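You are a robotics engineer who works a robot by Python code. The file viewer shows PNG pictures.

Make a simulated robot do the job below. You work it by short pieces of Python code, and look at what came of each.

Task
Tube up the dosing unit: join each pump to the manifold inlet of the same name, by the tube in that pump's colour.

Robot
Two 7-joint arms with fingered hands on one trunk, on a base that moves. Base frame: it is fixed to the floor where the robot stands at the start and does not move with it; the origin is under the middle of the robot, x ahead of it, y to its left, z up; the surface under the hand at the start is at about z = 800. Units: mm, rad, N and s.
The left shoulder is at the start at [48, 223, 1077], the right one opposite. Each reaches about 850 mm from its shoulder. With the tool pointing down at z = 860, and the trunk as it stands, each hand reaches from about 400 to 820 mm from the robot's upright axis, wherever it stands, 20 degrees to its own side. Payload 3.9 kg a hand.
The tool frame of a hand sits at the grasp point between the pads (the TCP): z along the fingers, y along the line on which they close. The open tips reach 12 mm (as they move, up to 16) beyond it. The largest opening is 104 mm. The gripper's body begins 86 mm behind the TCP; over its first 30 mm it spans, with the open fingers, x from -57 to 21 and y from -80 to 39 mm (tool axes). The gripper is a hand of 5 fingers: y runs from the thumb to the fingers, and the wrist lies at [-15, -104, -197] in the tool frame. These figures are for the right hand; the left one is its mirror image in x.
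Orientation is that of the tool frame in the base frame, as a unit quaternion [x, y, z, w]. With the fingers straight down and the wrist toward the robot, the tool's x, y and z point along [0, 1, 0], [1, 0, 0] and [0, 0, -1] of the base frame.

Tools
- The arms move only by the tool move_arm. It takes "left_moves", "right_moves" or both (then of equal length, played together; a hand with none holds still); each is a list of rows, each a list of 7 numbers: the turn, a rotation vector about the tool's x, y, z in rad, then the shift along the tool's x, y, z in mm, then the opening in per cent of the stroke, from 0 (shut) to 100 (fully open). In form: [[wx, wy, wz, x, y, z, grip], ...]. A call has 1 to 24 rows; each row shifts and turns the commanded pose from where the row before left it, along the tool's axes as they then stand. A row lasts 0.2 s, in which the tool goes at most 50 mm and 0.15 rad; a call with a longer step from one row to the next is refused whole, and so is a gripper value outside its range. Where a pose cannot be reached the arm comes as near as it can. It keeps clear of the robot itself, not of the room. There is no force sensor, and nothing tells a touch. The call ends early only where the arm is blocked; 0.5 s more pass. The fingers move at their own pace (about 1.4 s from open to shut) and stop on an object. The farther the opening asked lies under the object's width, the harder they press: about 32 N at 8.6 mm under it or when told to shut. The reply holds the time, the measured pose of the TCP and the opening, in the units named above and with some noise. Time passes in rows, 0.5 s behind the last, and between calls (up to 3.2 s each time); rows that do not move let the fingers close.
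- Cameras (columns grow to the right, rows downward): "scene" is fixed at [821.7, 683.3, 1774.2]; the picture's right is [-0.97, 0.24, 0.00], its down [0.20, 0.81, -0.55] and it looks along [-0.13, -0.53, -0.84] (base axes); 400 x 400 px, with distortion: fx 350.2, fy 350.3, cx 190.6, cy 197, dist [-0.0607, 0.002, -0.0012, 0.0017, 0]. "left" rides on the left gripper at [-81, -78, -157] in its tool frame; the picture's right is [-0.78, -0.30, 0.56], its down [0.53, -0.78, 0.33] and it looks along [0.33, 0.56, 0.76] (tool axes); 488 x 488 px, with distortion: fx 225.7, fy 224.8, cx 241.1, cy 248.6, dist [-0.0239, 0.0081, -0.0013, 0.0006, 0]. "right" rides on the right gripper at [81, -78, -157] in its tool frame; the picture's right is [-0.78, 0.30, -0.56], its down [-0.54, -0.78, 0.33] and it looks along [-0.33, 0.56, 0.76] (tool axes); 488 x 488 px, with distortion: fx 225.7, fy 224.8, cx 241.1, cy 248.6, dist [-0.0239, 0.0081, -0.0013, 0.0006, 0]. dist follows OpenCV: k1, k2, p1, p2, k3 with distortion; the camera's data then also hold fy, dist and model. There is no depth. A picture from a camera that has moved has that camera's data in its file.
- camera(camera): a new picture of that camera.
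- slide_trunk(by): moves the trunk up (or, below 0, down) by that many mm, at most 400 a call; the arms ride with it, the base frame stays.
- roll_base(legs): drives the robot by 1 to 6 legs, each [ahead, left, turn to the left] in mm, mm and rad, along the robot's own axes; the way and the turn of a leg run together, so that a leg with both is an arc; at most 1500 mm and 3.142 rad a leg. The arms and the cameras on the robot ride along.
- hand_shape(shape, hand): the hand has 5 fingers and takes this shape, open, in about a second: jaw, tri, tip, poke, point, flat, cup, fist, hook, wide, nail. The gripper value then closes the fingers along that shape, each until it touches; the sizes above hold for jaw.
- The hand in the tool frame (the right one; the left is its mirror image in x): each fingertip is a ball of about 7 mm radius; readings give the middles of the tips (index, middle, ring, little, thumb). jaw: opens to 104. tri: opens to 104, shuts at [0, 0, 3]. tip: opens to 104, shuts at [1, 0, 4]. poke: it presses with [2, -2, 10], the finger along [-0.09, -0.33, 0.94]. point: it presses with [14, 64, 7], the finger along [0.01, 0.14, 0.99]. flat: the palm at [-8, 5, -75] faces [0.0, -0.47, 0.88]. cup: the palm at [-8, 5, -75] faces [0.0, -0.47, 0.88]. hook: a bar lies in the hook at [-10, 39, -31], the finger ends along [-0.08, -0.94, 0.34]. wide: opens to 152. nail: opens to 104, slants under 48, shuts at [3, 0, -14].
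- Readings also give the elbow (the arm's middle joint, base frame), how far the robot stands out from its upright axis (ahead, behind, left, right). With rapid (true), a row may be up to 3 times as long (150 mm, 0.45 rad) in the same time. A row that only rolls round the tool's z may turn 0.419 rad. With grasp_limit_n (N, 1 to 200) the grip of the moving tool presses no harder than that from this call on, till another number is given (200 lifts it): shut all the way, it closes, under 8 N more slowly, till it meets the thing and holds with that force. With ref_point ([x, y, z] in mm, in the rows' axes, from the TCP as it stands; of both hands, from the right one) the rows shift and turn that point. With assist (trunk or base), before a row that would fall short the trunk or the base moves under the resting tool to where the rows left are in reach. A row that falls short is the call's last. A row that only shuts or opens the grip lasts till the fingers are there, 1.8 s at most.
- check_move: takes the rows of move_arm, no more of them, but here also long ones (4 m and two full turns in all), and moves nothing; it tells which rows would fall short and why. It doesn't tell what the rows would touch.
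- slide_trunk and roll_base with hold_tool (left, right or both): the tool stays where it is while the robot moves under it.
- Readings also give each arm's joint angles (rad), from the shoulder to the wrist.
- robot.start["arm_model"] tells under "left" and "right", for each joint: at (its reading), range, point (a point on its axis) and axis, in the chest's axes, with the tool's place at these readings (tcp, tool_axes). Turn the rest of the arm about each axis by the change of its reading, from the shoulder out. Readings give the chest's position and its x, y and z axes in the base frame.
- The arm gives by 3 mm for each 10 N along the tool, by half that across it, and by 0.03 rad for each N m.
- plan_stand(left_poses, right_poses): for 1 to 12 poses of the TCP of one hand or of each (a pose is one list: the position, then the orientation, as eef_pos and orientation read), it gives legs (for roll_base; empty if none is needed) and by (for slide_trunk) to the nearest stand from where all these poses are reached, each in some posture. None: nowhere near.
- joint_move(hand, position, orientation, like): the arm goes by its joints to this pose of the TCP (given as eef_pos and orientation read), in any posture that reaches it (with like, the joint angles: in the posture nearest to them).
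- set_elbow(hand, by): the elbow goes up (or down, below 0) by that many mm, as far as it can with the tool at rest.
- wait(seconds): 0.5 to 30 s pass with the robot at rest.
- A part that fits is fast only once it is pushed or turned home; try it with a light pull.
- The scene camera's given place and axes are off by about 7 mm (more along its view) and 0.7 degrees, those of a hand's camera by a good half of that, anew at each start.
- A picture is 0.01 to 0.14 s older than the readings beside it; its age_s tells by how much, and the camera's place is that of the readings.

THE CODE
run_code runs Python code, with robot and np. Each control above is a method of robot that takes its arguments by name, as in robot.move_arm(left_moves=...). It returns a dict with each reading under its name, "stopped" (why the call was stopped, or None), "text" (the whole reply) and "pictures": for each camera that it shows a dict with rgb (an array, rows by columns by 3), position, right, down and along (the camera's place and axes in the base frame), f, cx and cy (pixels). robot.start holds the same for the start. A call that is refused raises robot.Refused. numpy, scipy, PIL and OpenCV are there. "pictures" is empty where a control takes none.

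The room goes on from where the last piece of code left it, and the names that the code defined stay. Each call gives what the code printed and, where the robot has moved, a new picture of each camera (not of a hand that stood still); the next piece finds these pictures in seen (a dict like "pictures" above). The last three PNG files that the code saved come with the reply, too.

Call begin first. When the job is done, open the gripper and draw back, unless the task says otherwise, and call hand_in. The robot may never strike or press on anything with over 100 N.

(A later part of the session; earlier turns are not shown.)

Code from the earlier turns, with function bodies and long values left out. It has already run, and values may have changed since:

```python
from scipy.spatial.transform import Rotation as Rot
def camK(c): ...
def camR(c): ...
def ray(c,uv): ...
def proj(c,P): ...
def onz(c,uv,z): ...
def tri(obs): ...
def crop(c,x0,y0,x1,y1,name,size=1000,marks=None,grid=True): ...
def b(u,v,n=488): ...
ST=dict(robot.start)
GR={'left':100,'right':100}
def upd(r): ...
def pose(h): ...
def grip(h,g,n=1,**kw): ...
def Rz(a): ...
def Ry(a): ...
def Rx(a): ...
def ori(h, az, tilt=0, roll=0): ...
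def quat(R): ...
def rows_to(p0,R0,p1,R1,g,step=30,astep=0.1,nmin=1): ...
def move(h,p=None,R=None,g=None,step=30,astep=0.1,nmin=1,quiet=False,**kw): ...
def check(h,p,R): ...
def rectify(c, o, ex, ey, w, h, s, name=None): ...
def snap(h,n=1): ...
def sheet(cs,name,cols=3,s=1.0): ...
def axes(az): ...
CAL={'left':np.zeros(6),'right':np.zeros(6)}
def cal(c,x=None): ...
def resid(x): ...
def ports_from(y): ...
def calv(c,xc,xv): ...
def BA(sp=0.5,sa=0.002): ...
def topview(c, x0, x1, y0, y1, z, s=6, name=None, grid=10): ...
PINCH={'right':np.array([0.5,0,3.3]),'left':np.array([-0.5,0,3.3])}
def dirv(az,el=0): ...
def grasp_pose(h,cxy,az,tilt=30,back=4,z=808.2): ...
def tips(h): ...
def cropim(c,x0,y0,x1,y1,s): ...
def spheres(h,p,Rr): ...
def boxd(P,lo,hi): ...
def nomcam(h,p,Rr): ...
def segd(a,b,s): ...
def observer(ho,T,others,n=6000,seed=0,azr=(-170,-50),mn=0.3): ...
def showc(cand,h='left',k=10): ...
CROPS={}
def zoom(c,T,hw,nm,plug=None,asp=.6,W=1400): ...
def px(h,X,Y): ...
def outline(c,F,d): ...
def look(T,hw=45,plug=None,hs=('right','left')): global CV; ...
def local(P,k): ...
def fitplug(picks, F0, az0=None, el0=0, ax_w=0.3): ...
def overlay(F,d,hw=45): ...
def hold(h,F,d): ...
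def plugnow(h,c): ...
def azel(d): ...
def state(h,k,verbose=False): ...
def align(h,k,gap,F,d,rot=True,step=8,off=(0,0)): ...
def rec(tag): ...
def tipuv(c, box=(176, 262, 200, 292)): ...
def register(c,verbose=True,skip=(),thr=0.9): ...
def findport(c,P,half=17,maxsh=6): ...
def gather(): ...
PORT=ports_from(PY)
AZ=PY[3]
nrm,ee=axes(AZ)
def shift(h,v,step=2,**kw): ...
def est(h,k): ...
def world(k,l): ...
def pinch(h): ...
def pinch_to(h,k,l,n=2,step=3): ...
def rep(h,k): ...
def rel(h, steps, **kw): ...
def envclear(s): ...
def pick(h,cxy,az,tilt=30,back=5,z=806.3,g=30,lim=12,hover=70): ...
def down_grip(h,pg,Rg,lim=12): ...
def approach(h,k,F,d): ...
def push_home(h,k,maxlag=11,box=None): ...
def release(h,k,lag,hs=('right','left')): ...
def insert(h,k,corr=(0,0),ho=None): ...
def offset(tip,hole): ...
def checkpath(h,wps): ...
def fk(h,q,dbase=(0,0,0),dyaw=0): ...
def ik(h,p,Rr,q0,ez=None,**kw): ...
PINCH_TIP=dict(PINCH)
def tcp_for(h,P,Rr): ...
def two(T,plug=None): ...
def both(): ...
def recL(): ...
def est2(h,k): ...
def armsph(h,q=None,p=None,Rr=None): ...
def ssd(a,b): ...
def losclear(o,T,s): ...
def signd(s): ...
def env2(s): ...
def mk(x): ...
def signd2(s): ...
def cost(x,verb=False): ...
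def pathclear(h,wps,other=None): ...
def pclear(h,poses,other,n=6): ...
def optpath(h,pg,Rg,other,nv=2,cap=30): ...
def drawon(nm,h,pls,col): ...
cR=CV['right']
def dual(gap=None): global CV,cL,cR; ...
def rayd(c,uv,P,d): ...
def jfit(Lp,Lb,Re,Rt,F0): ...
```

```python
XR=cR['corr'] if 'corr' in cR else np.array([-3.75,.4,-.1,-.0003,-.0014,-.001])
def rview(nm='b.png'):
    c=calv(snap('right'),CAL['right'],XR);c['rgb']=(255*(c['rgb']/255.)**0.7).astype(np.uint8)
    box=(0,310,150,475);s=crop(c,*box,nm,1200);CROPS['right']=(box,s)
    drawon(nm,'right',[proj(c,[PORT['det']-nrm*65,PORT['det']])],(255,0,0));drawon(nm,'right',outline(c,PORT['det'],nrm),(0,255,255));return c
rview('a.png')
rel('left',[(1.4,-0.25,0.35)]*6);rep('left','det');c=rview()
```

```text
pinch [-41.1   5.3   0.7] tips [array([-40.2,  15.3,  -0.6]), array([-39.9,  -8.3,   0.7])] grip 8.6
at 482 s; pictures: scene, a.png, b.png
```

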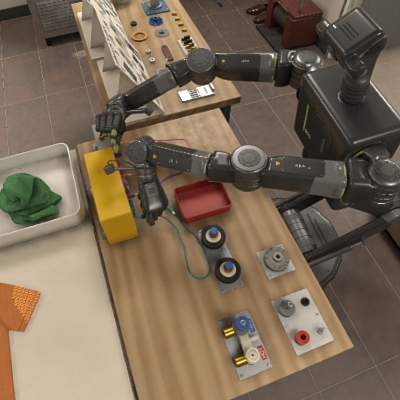

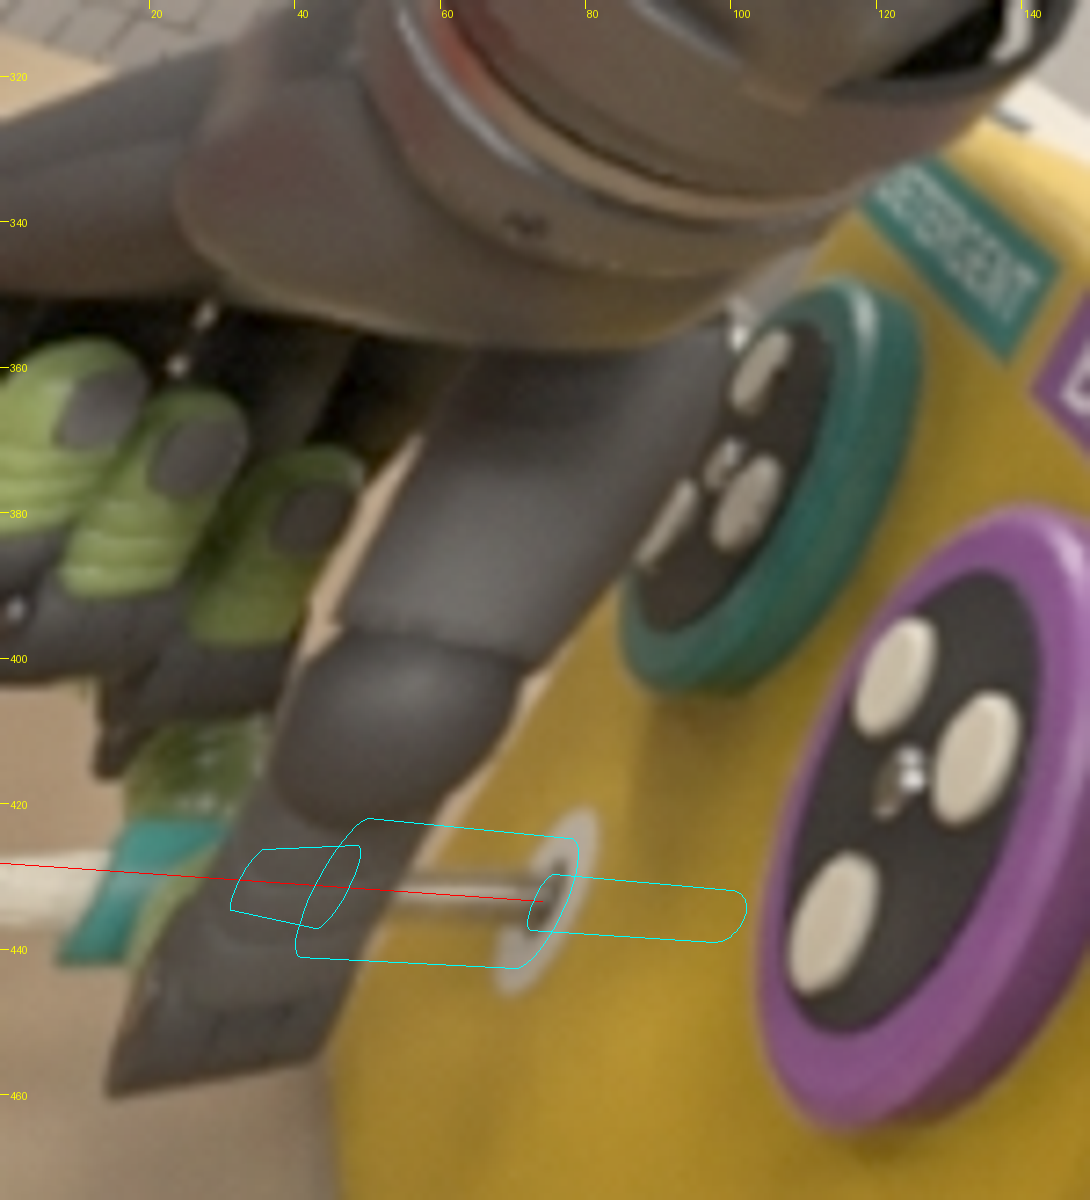

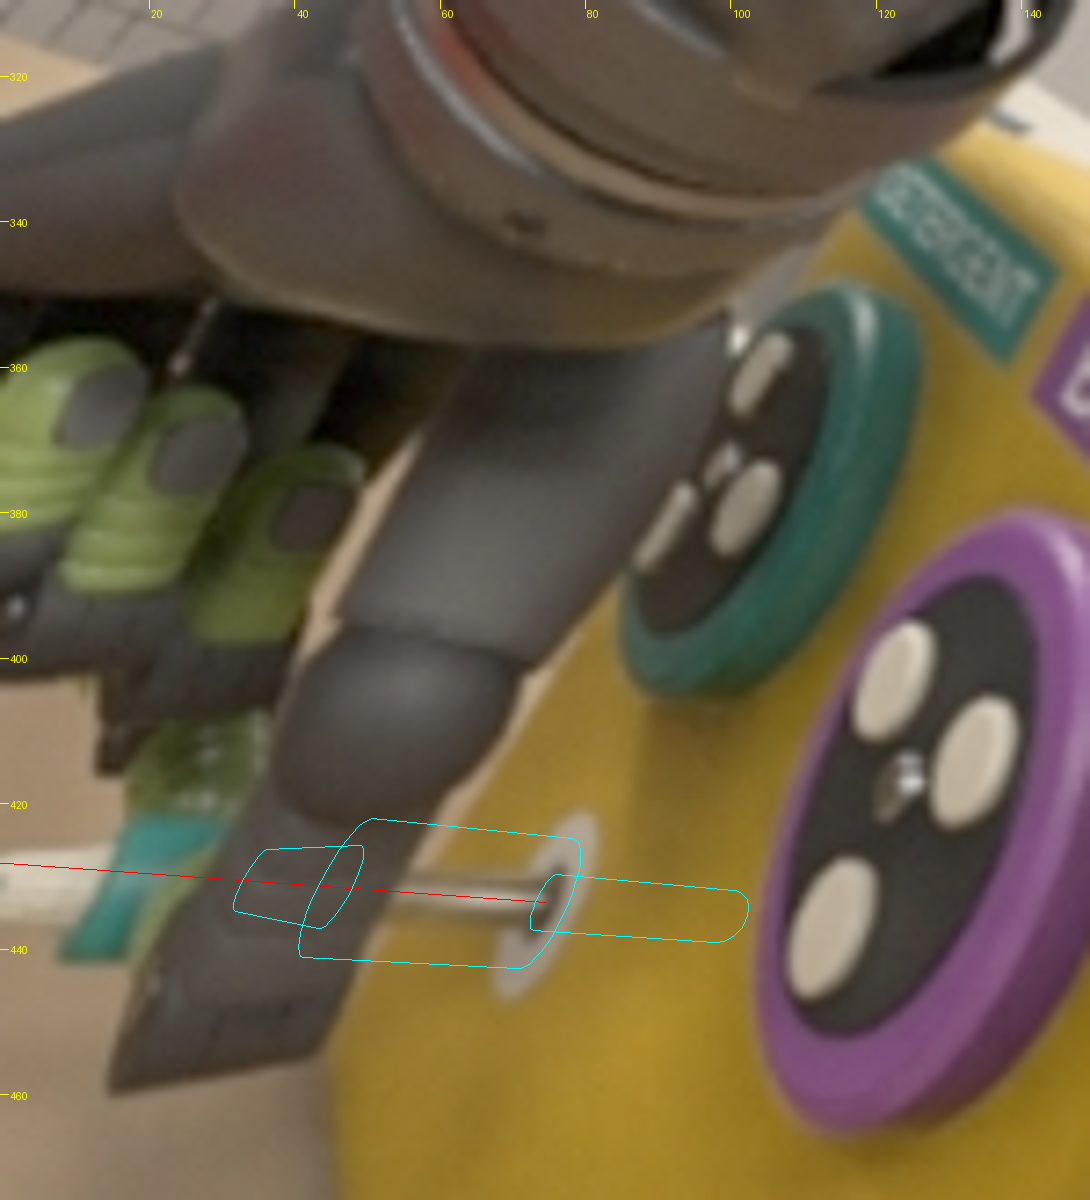

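```python
print(ST['text']);print(ST['left_joint angles'],ST['left_elbow'])
p,Rr=pose('left');print(check('left',p+nrm*12,Rr))
```

```text
time_s: 482.4
left_eef_pos: [820.9, 135.0, 827.2]
left_orientation: [-0.092, 0.993, 0.006, 0.074]
left_grip_width: 8.6
left_shape: nail
left_fingertips: [[-4.3, 9.8, -13.1], [8.0, -3.3, -56.3], [25.1, -5.0, -64.2], [36.5, -5.3, -68.4], [-2.6, -13.7, -14.6]]
left_joint angles: [1.628, -0.387, -1.588, 0.216, 0.983, -1.855, 2.347]
left_elbow: [535.7, 182.0, 1047.1]
left hand out of reach, approached as far as the arm can: row 1 (row 1: joint 2 at its end (1 is at the shoulder); short by 4.0 mm and 0.017 rad)
right_eef_pos: [867.4, -4.1, 1027.3]
right_orientation: [0.083, 0.777, 0.619, 0.076]
right_grip_width: 24.5
right_shape: tip
right_fingertips: [[-0.3, 19.8, 3.7], [-7.9, -2.7, -47.0], [-25.1, -6.6, -54.5], [-37.7, -8.3, -61.8], [0.0, -19.9, 2.9]]
right_joint angles: [1.672, 0.452, -1.97, 0.67, -2.3, -1.346, -2.023]
right_elbow: [542.1, -252.5, 1049.8]
left joints allow a turn about the tool's z of: [3.84, 0.0]
trunk travel left (down, up): [-194.0, 198.0]
robot x, y, heading: [188.5, 99.3, -0.0]
stands out: [725.0, 416.0, 293.0, 422.0]
chest position: [203.1, 96.0, 1074.8]
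chest axes: [[0.9896, 0.0015, -0.1439], [-0.0012, 1.0, 0.0017], [0.1439, -0.0015, 0.9896]]
[1.628, -0.387, -1.588, 0.216, 0.983, -1.855, 2.347] [535.7, 182.0, 1047.1]
left hand would fall short: row 1 (row 1: joint 2 at its end (1 is at the shoulder); short by 11.0 mm and 0.0 rad; the last pose is in reach with the trunk moved by -50.0 mm; with assist the robot looks for a place from which the rows are in reach)
left fingertips at the last pose, as now bent (base frame): [[832.0, 146.0, 841.0], [817.0, 130.0, 882.0], [799.0, 125.0, 887.0], [787.0, 121.0, 890.0], [836.0, 122.0, 843.0]]
at 482 s; pictures: scene
```

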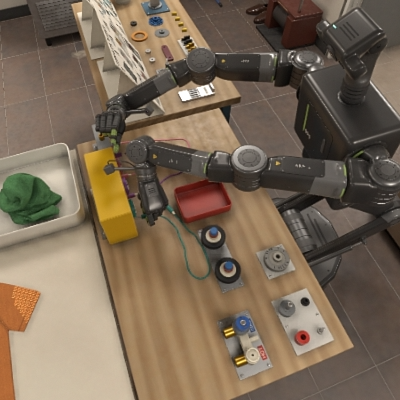

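```python
p,Rr=pose('left');Pp=pinch('left');q=np.array(ST['left_joint angles'])
for ro in [-8,-12,-18]:
    Q=Rot.from_rotvec(nrm*np.radians(ro)).as_matrix();p2=Pp+Q@(p-Pp);R2=Q@Rr
    print(ro,local(p2+R2@[15,-104,-197],'det').round(),checkpath('left',[(p2,R2),(p2+nrm*10,R2)]),ik('left',p2+nrm*10,R2,q)[0].round(2))
print(ST['left_joint angles'])
```

```text
-8 [-76. -76. 192.] every row is in reach [ 1.64 -0.25 -1.51  0.4   1.04 -1.83  2.41]
-12 [-76. -63. 197.] every row is in reach [ 1.63 -0.17 -1.47  0.53  1.06 -1.82  2.46]
-18 [-76. -42. 203.] every row is in reach [ 1.61 -0.08 -1.41  0.67  1.1  -1.8   2.51]
[1.628, -0.387, -1.588, 0.216, 0.983, -1.855, 2.347]
at 482 s; pictures: scene
```

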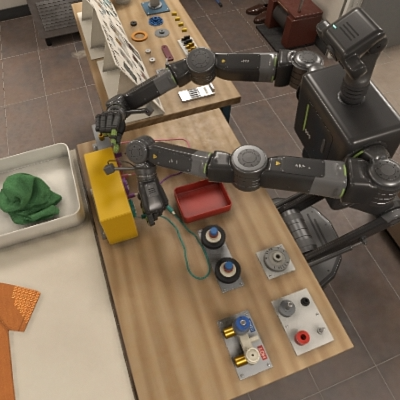

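```python
def turn(h,axis,deg,P,n,adv=(0,0,0)):
    p,Rr=pose(h);w=Rr.T@np.array(axis,float)*np.radians(deg)/n;ref=Rr.T@(np.array(P)-p)
    rows=[];Rc=Rr
    for i in range(n):
        v=Rc.T@(nrm*adv[0]-ee*adv[1]+np.array([0,0,adv[2]]))/n
        rows.append([*w.tolist(),*v.tolist(),GR[h]]);Rc=Rc@Rot.from_rotvec(w).as_matrix()
    r=upd(robot.move_arm(**{h+'_moves':rows},ref_point=ref.tolist()))
    if 'out of reach' in r['text']: print('SHORT',[l for l in r['text'].split('\n') if 'reach' in l])
    return r
turn('left',nrm,-14,pinch('left')+[0,0,-2.5],16);rep('left','det');print(ST['left_joint angles']);c=rview()
```

```text
pinch [-41.5   6.5   0.6] tips [array([-40.6,  15.8,  -3. ]), array([-41.1,  -7.5,   4.6])] grip 7.4
[1.625, -0.084, -1.48, 0.721, 1.122, -1.841, 2.571]
at 486 s; pictures: scene, left, b.png
```

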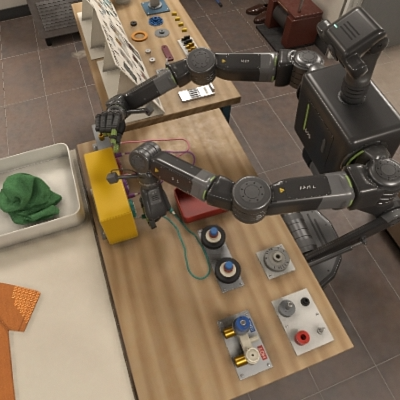

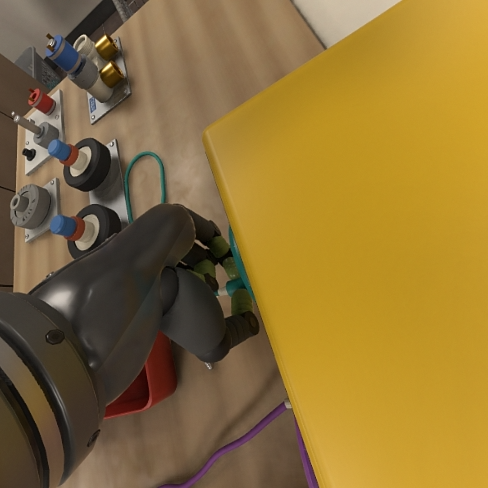

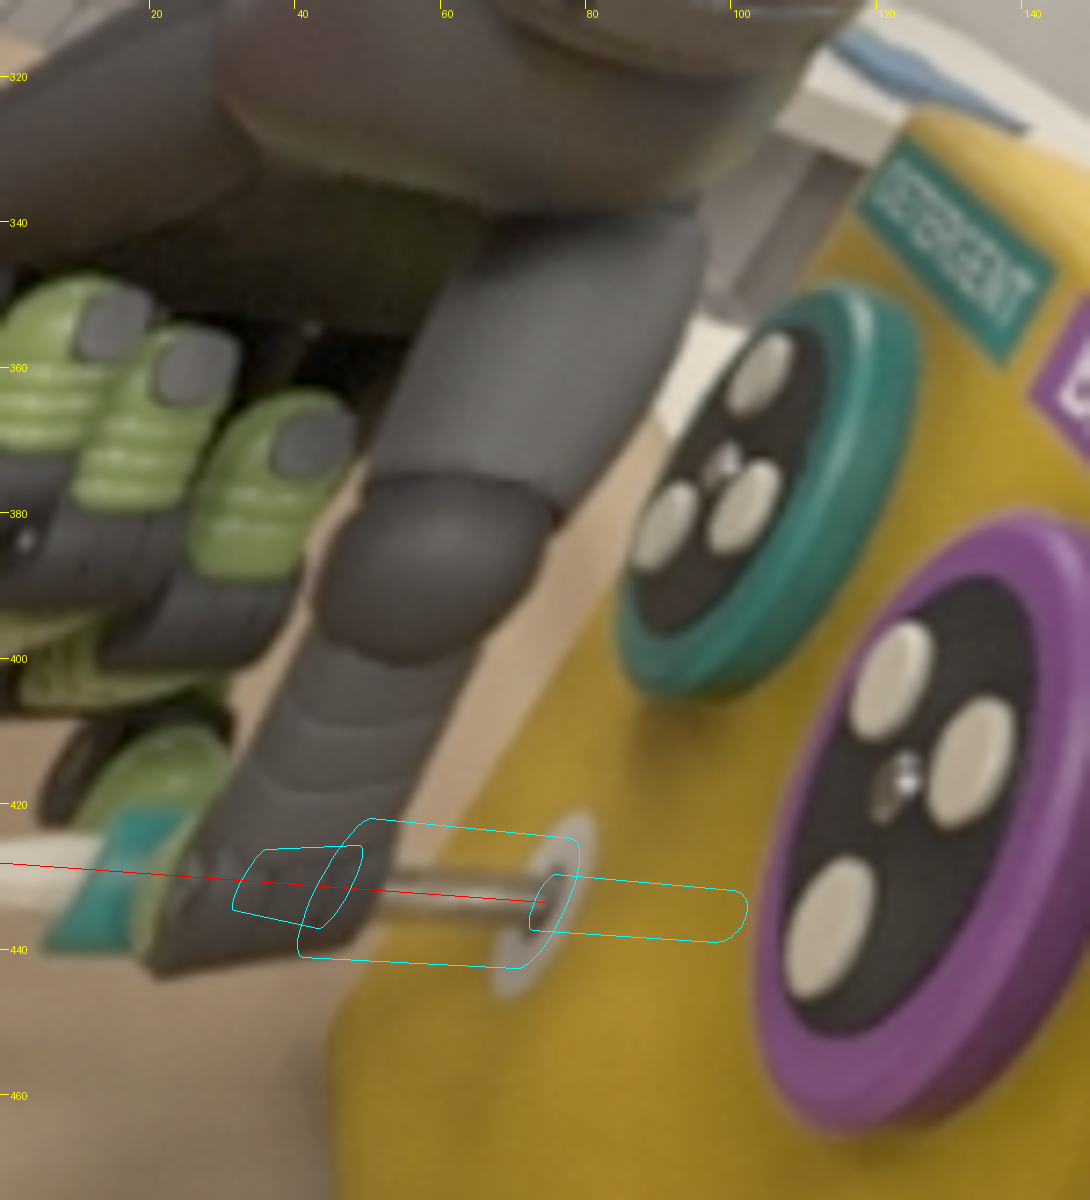

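```python
r=rel('left',[(1.5,-0.3,0.1)]*4);rep('left','det');rview('a.png');print([l for l in r['text'].split('\n') if 'reach' in l])
r=rel('left',[(1.5,-0.1,0.05)]*4);rep('left','det');c=rview();print([l for l in r['text'].split('\n') if 'reach' in l],ST['left_joint angles'])
```

```text
pinch [-35.4   3.9   1.7] tips [array([-34.5,  13.3,  -1.9]), array([-34.4,  -9.4,   5.4])] grip 7.5
[]
  pinch [-32.8   2.4   2.3] tips [array([-31.9,  11.8,  -1.3]), array([-34. ,  -9.7,   6.5])] grip 7.5
[] [1.634, -0.145, -1.484, 0.581, 1.112, -1.808, 2.499]
at 488 s; pictures: scene, left, a.png, b.png
```

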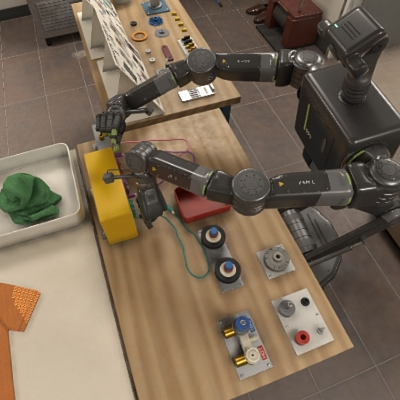

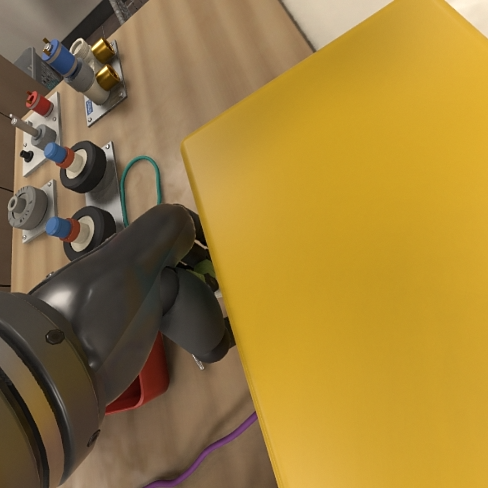

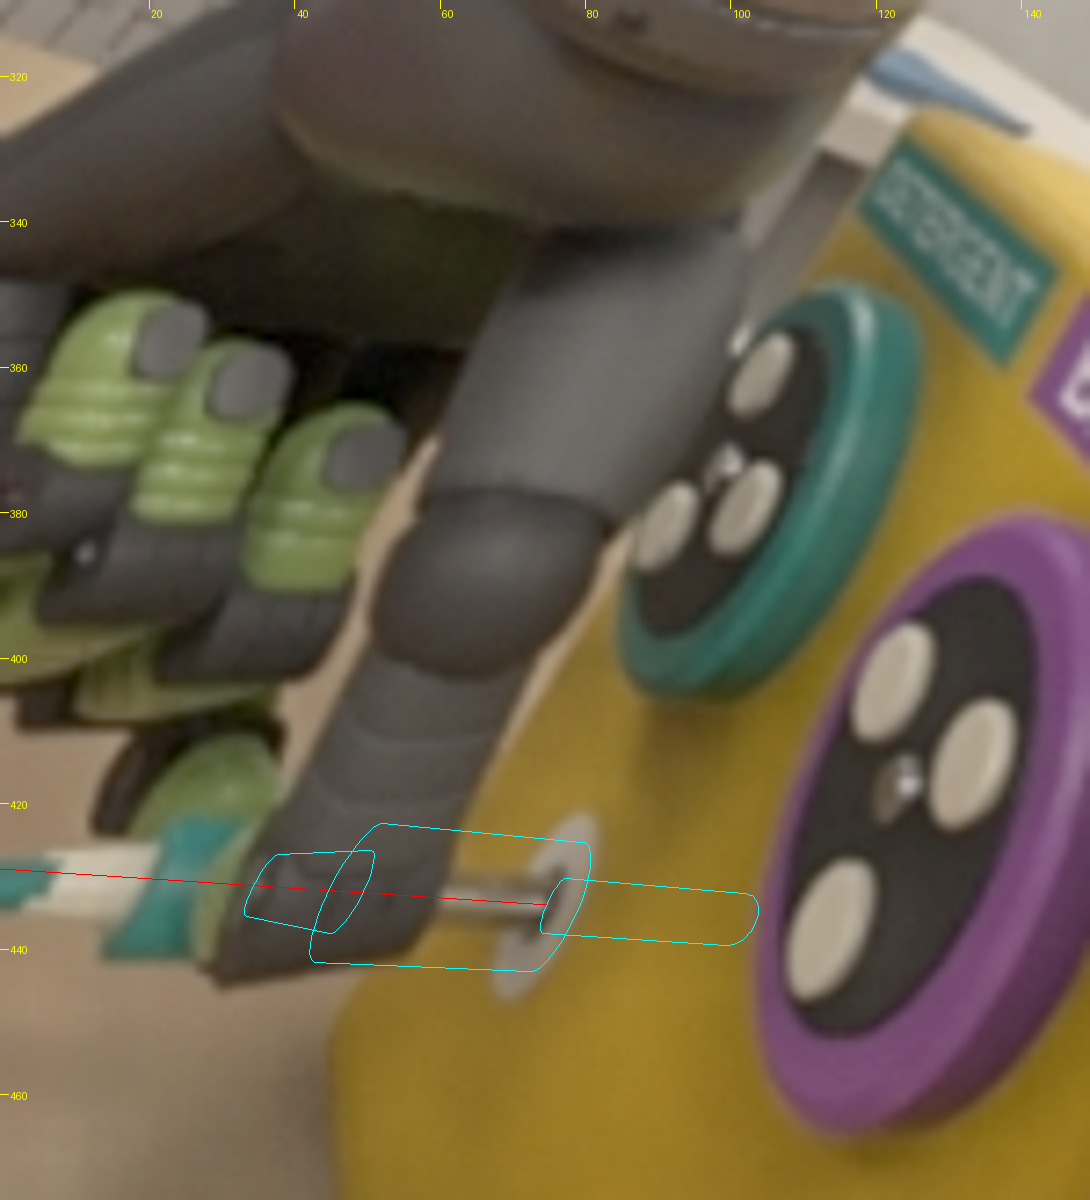

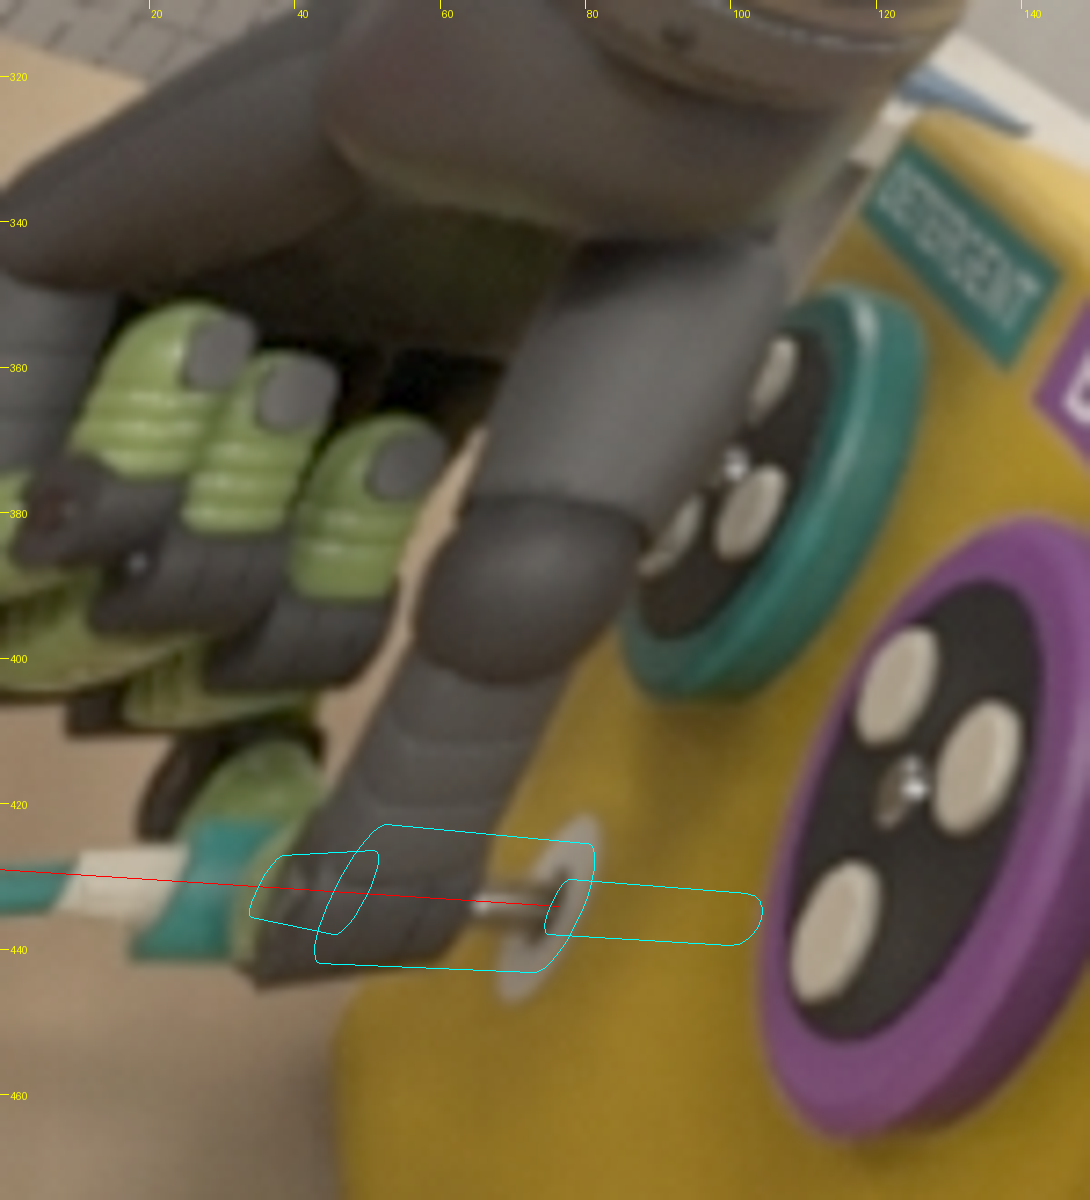

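```python
r=rel('left',[(1,0,0)]*3);rep('left','det');c=rview();print([l for l in r['text'].split('\n') if 'reach' in l],ST['left_joint angles'])
print([ (s,proj(c,PORT['det']+nrm*s).round(1)) for s in (0,-26,-36,-42,-46,-52,-56)])
```

```text
pinch [-27.5   1.5   2.6] tips [array([-26.6,  10.8,  -1. ]), array([-27.2, -11.3,   6.3])] grip 7.5
[] [1.637, -0.169, -1.485, 0.527, 1.105, -1.794, 2.471]
[(0, array([ 76.1, 434.1])), (-26, array([ 47.8, 432.2])), (-36, array([ 35.8, 431.3])), (-42, array([ 28.2, 430.8])), (-46, array([ 23. , 430.5])), (-52, array([ 15., 430.])), (-56, array([  9.4, 429.7]))]
at 490 s; pictures: scene, left, b.png
```

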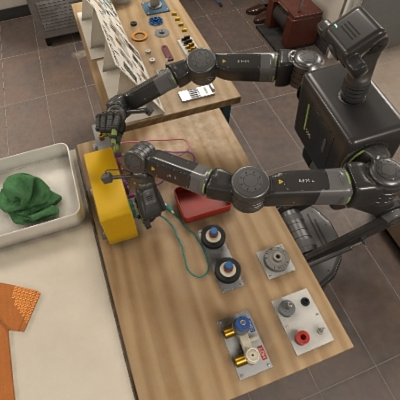

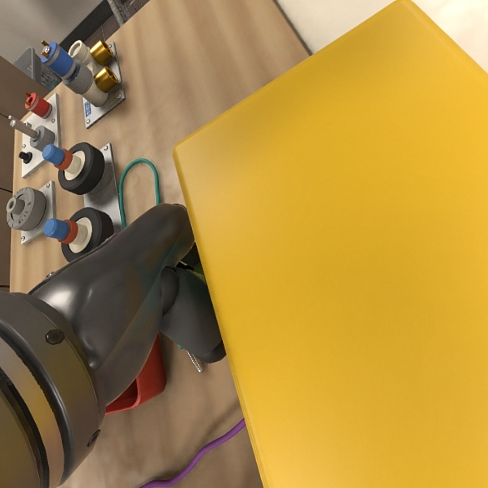

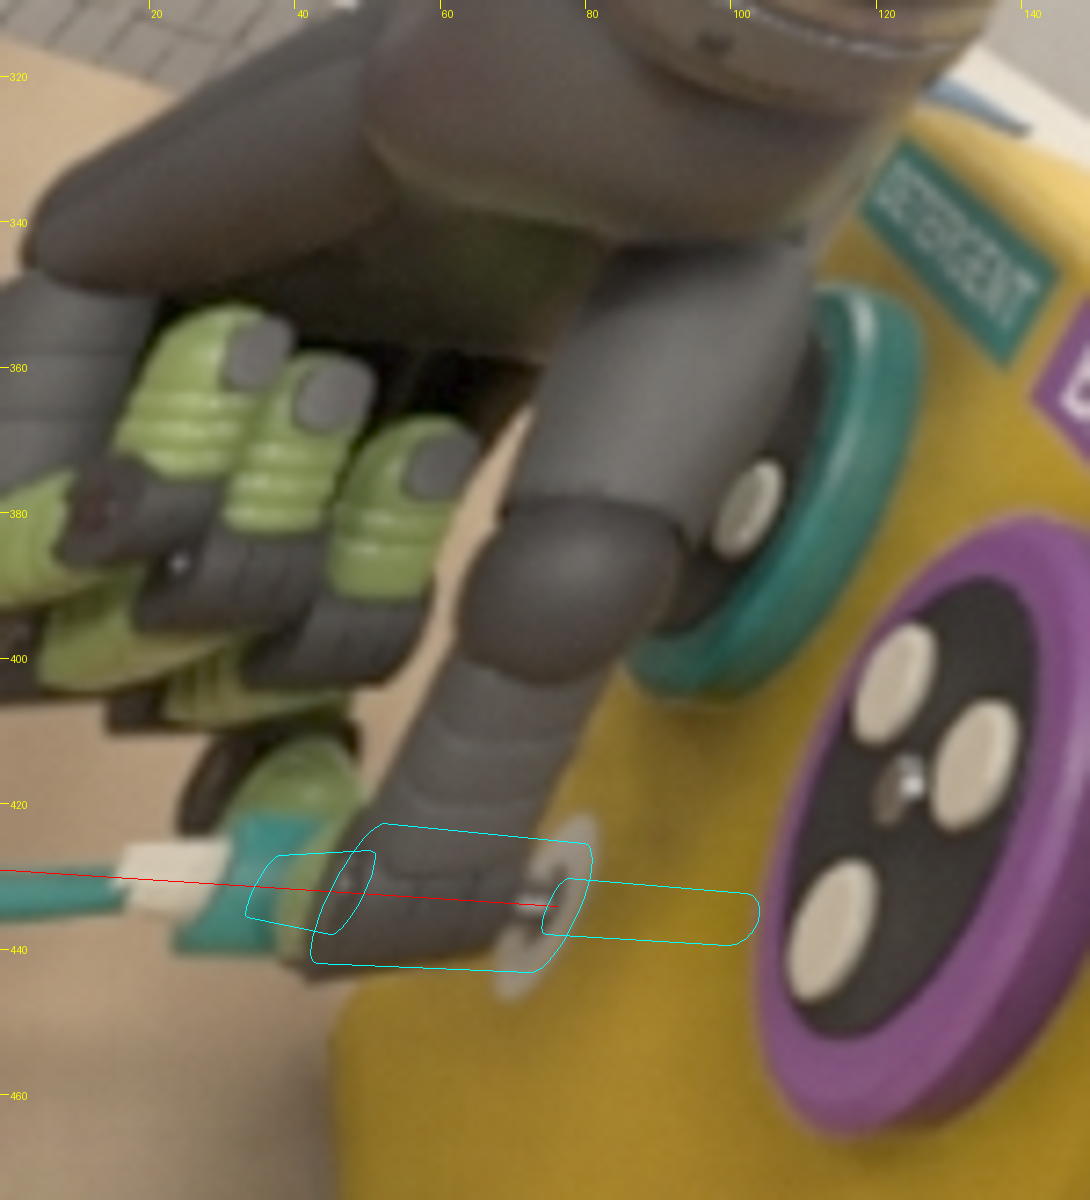

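```python
rel('left',[(-0.5,0,-0.5)]*2);grip('left',24)
rel('left',[(-1.5,0,4)]*3+[(-6,0,7)]*4);rep('left','det');c=rview()
for ti,ro in[(25,0),(25,8),(28,10),(30,12),(30,0)]:
    Rr=ori('left',AZ,ti,ro);f=lambda l:(world('det',l)-Rr@PINCH_TIP['left'],Rr)
    print(ti,ro,checkpath('left',[f([-60,0,40]),f([-49,0,0]),f([-22,0,0])])[:150],ik('left',*f([-60,0,40]),np.array(ST['left_joint angles']))[0].round(2))
```

```text
pinch [-55.2   4.9  41.3] tips [array([-58. ,  24.1,  34.8]), array([-54.5, -14.9,  47.3])] grip 25.0
25 0 every row is in reach [ 1.76 -0.07 -1.71  1.06  1.08 -1.95  2.84]
25 8 every row is in reach [ 1.75  0.02 -1.64  1.16  1.1  -1.89  2.9 ]
28 10 every row is in reach [ 1.74  0.05 -1.63  1.23  1.07 -1.87  2.97]
30 12 every row is in reach [ 1.73  0.07 -1.62  1.28  1.05 -1.86  3.02]
30 0 every row is in reach [ 1.76 -0.05 -1.73  1.14  1.03 -1.94  2.93]
at 494 s; pictures: scene, left, b.png
```

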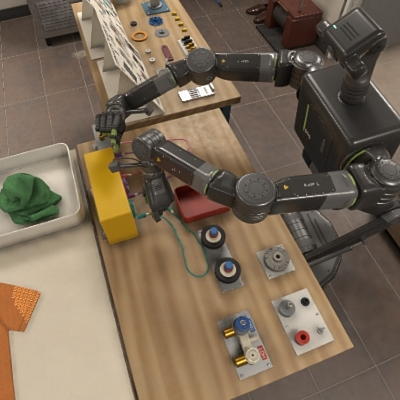

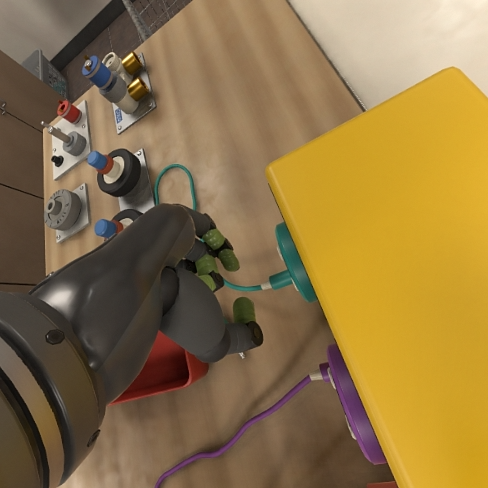

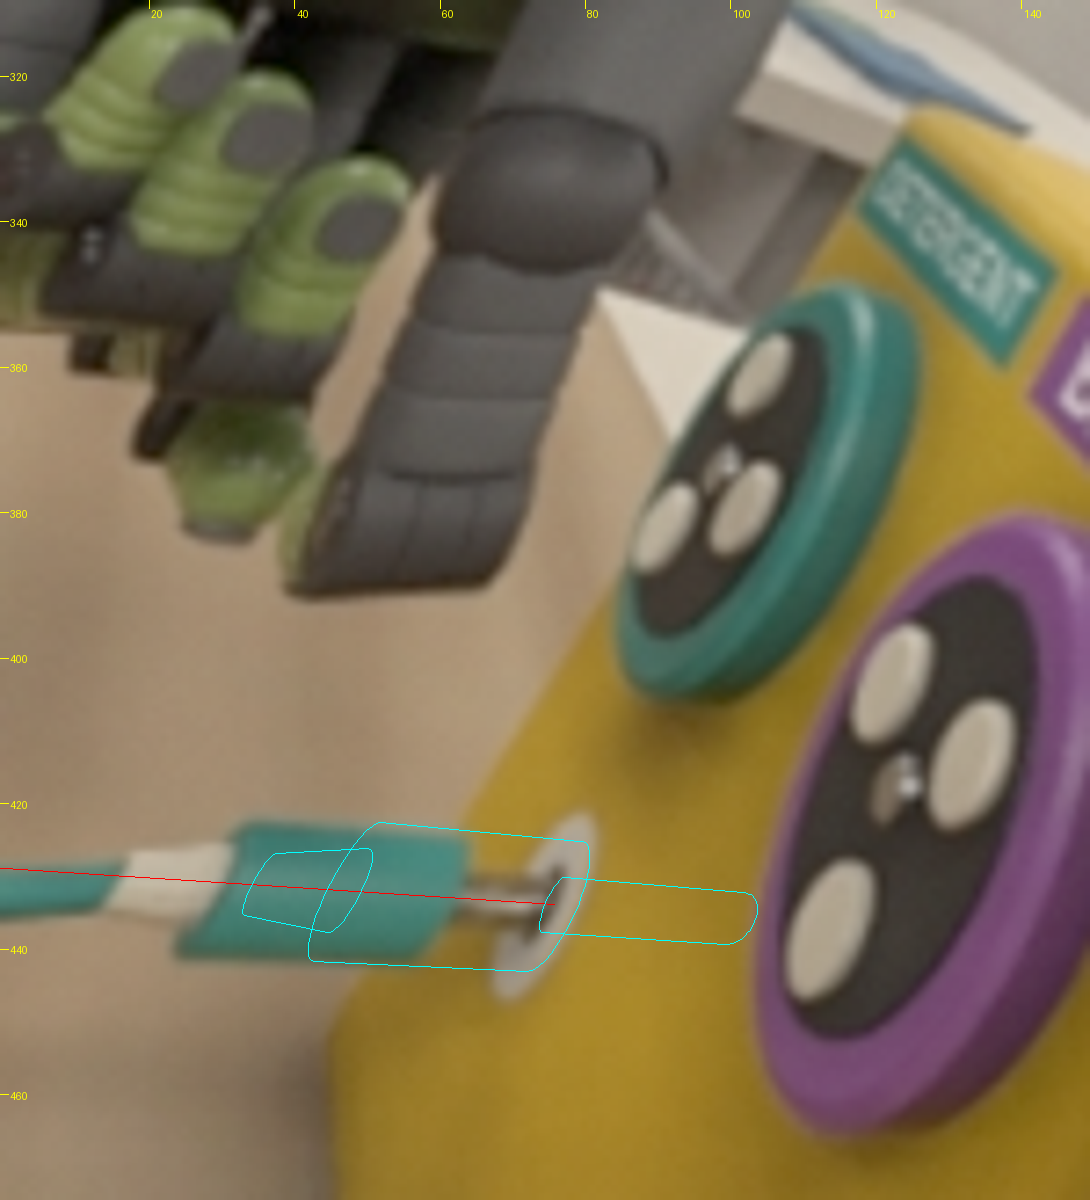

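```python
RP=ori('left',AZ,25,5);RA_=armsph('right')
f=lambda l:(world('det',l)-RP@PINCH_TIP['left'],RP)
print([round(ssd(armsph('left',ik('left',*f(l),np.array(ST['left_joint angles']))[0],*f(l)),RA_)) for l in([-62,0,40],[-49,0,0],[-26,0,0])])
shift('left',[-8,0,12],step=8)
upd(robot.hand_shape(shape='tip',hand='left'));PINCH['left']=PINCH_TIP['left'];GR['left']=100
grip('left',24)
move('left',*f([-56,2,26]),step=10,astep=.05);rep('left','det');print(ST['left_joint angles'])
c=rview();cL=cal(snap('left'));zoom(cL,world('det',[-35,0,0]),50,'a.png',(world('det',[-16,0,0]),nrm))
```

```text
[51, 45, 39]
  moved(ahead,left,up) [-8.7  0.1 12.4] turn [0. 0. 0.] grip 25.0
left at [804.3 130.9 870.7] err [-0.697  0.373  0.569] ang 0.31 grip 26.1
  pinch [-56.7   2.4  26.6] tips [array([-56.5,  21.1,  24.7]), array([-57.8, -18.1,  28.5])] grip 26.1
[1.731, -0.007, -1.665, 1.131, 1.072, -1.899, 2.885]
at 500 s; pictures: scene, left, b.png, a.png
```

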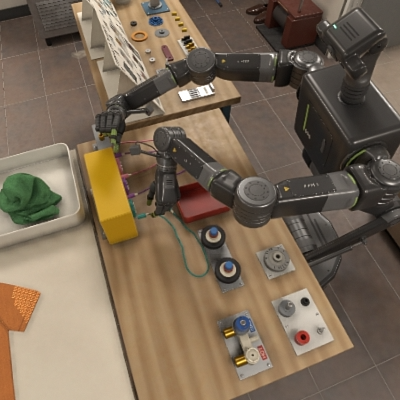

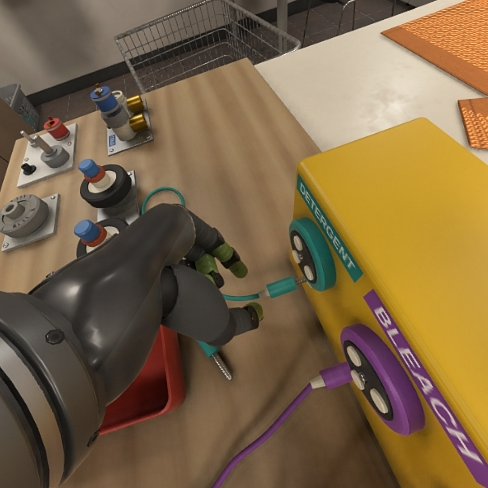

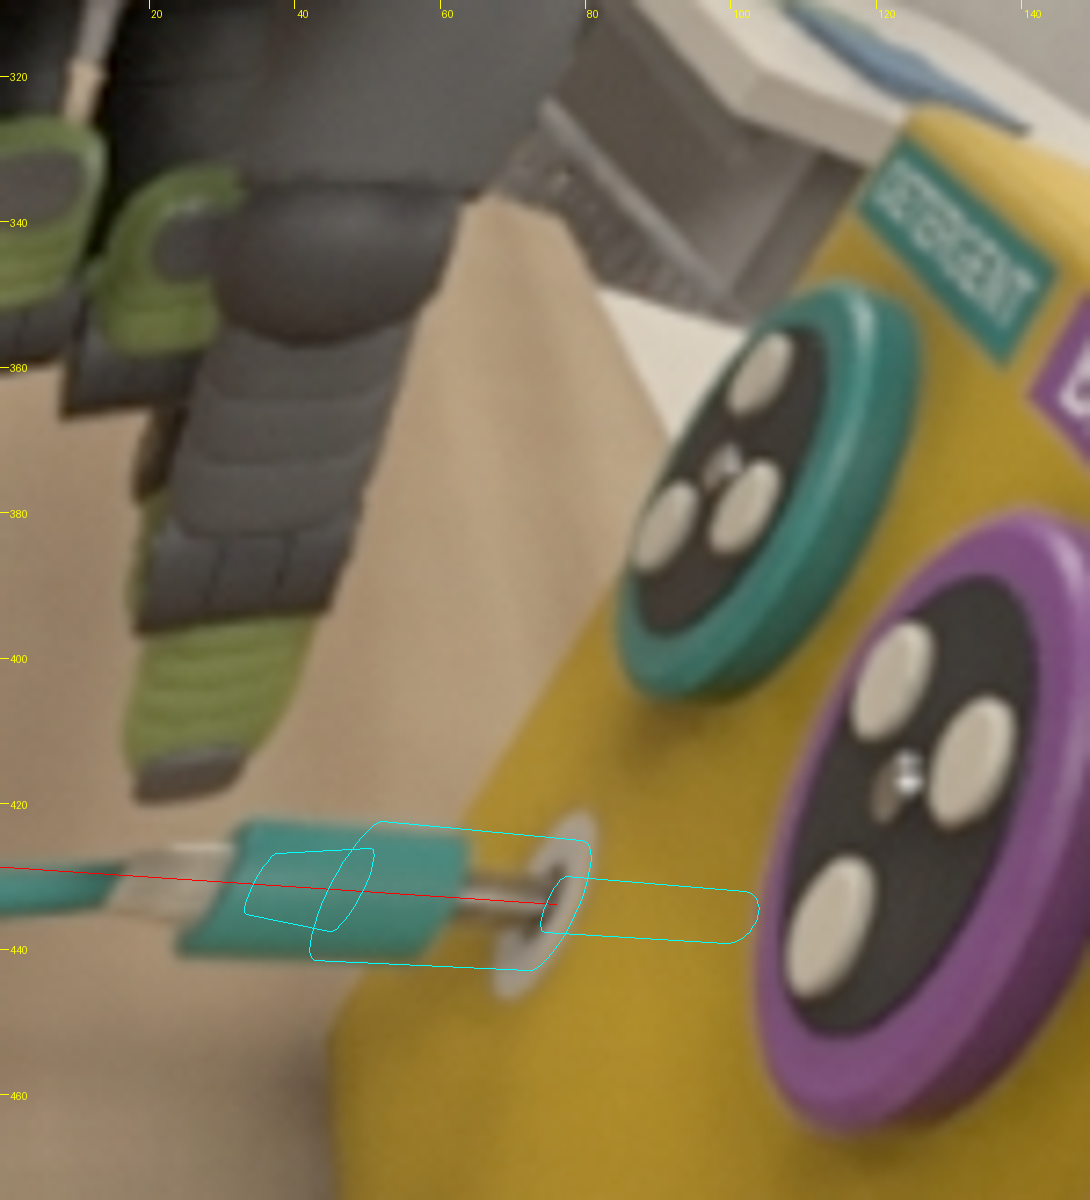

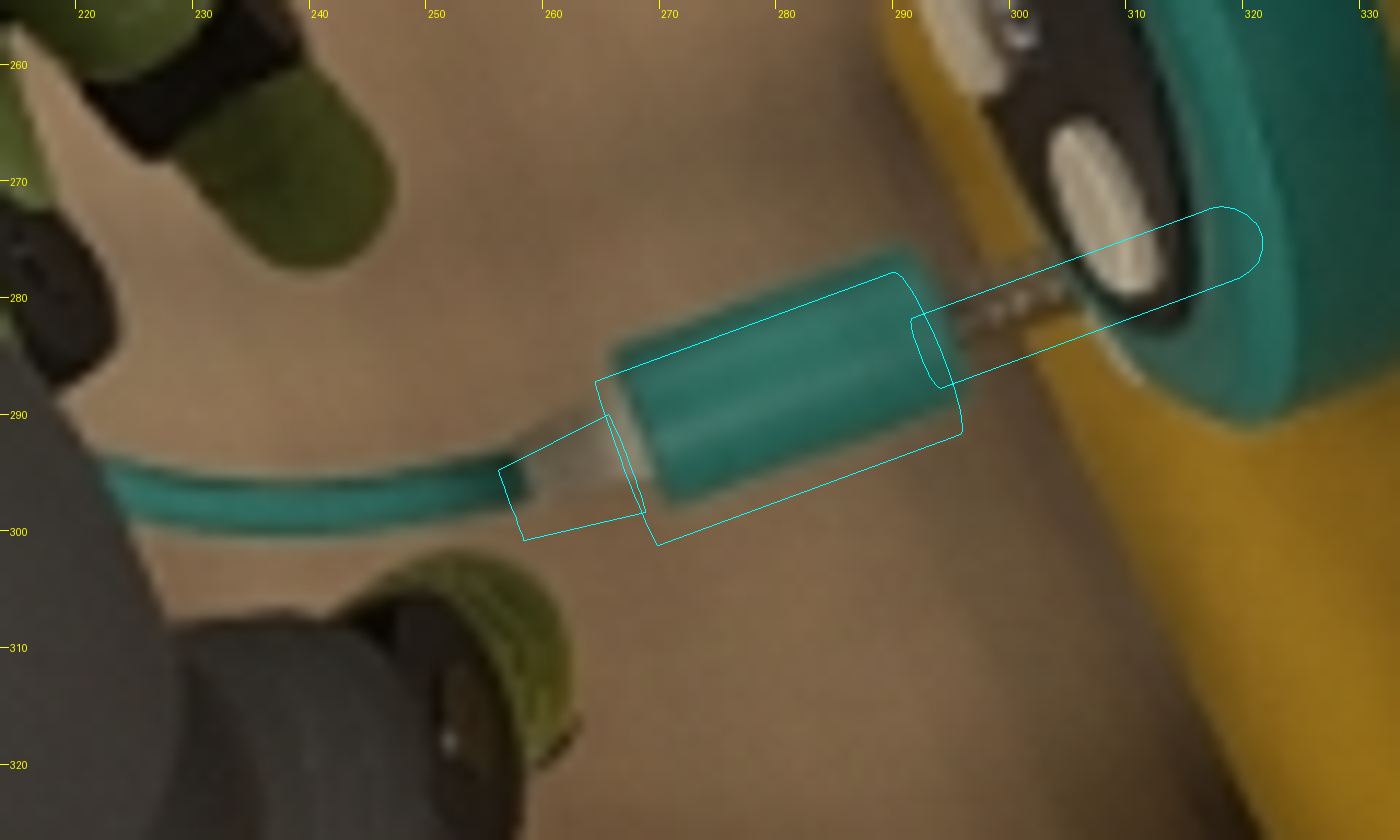

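```python
pinch_to('left','det',[-48.5,3.2,-0.3],3,step=5);rep('left','det')
c=rview();cL=cal(snap('left'));zoom(cL,world('det',[-35,0,0]),50,'a.png',(world('det',[-16,0,0]),nrm))
drawon('b.png','right',[proj(c,[t+np.array([0,0,0]),t+np.array([0,0,7])]) for t in tips('left')[[0,4]]],(255,255,0))
```

```text
pinch at [-47.4   3.4  -0.3]
  pinch [-47.4   3.4  -0.3] tips [array([-47.3,  22.1,  -2.3]), array([-48.5, -17.1,   1.7])] grip 26.1
at 503 s; pictures: scene, left, a.png, b.png
```

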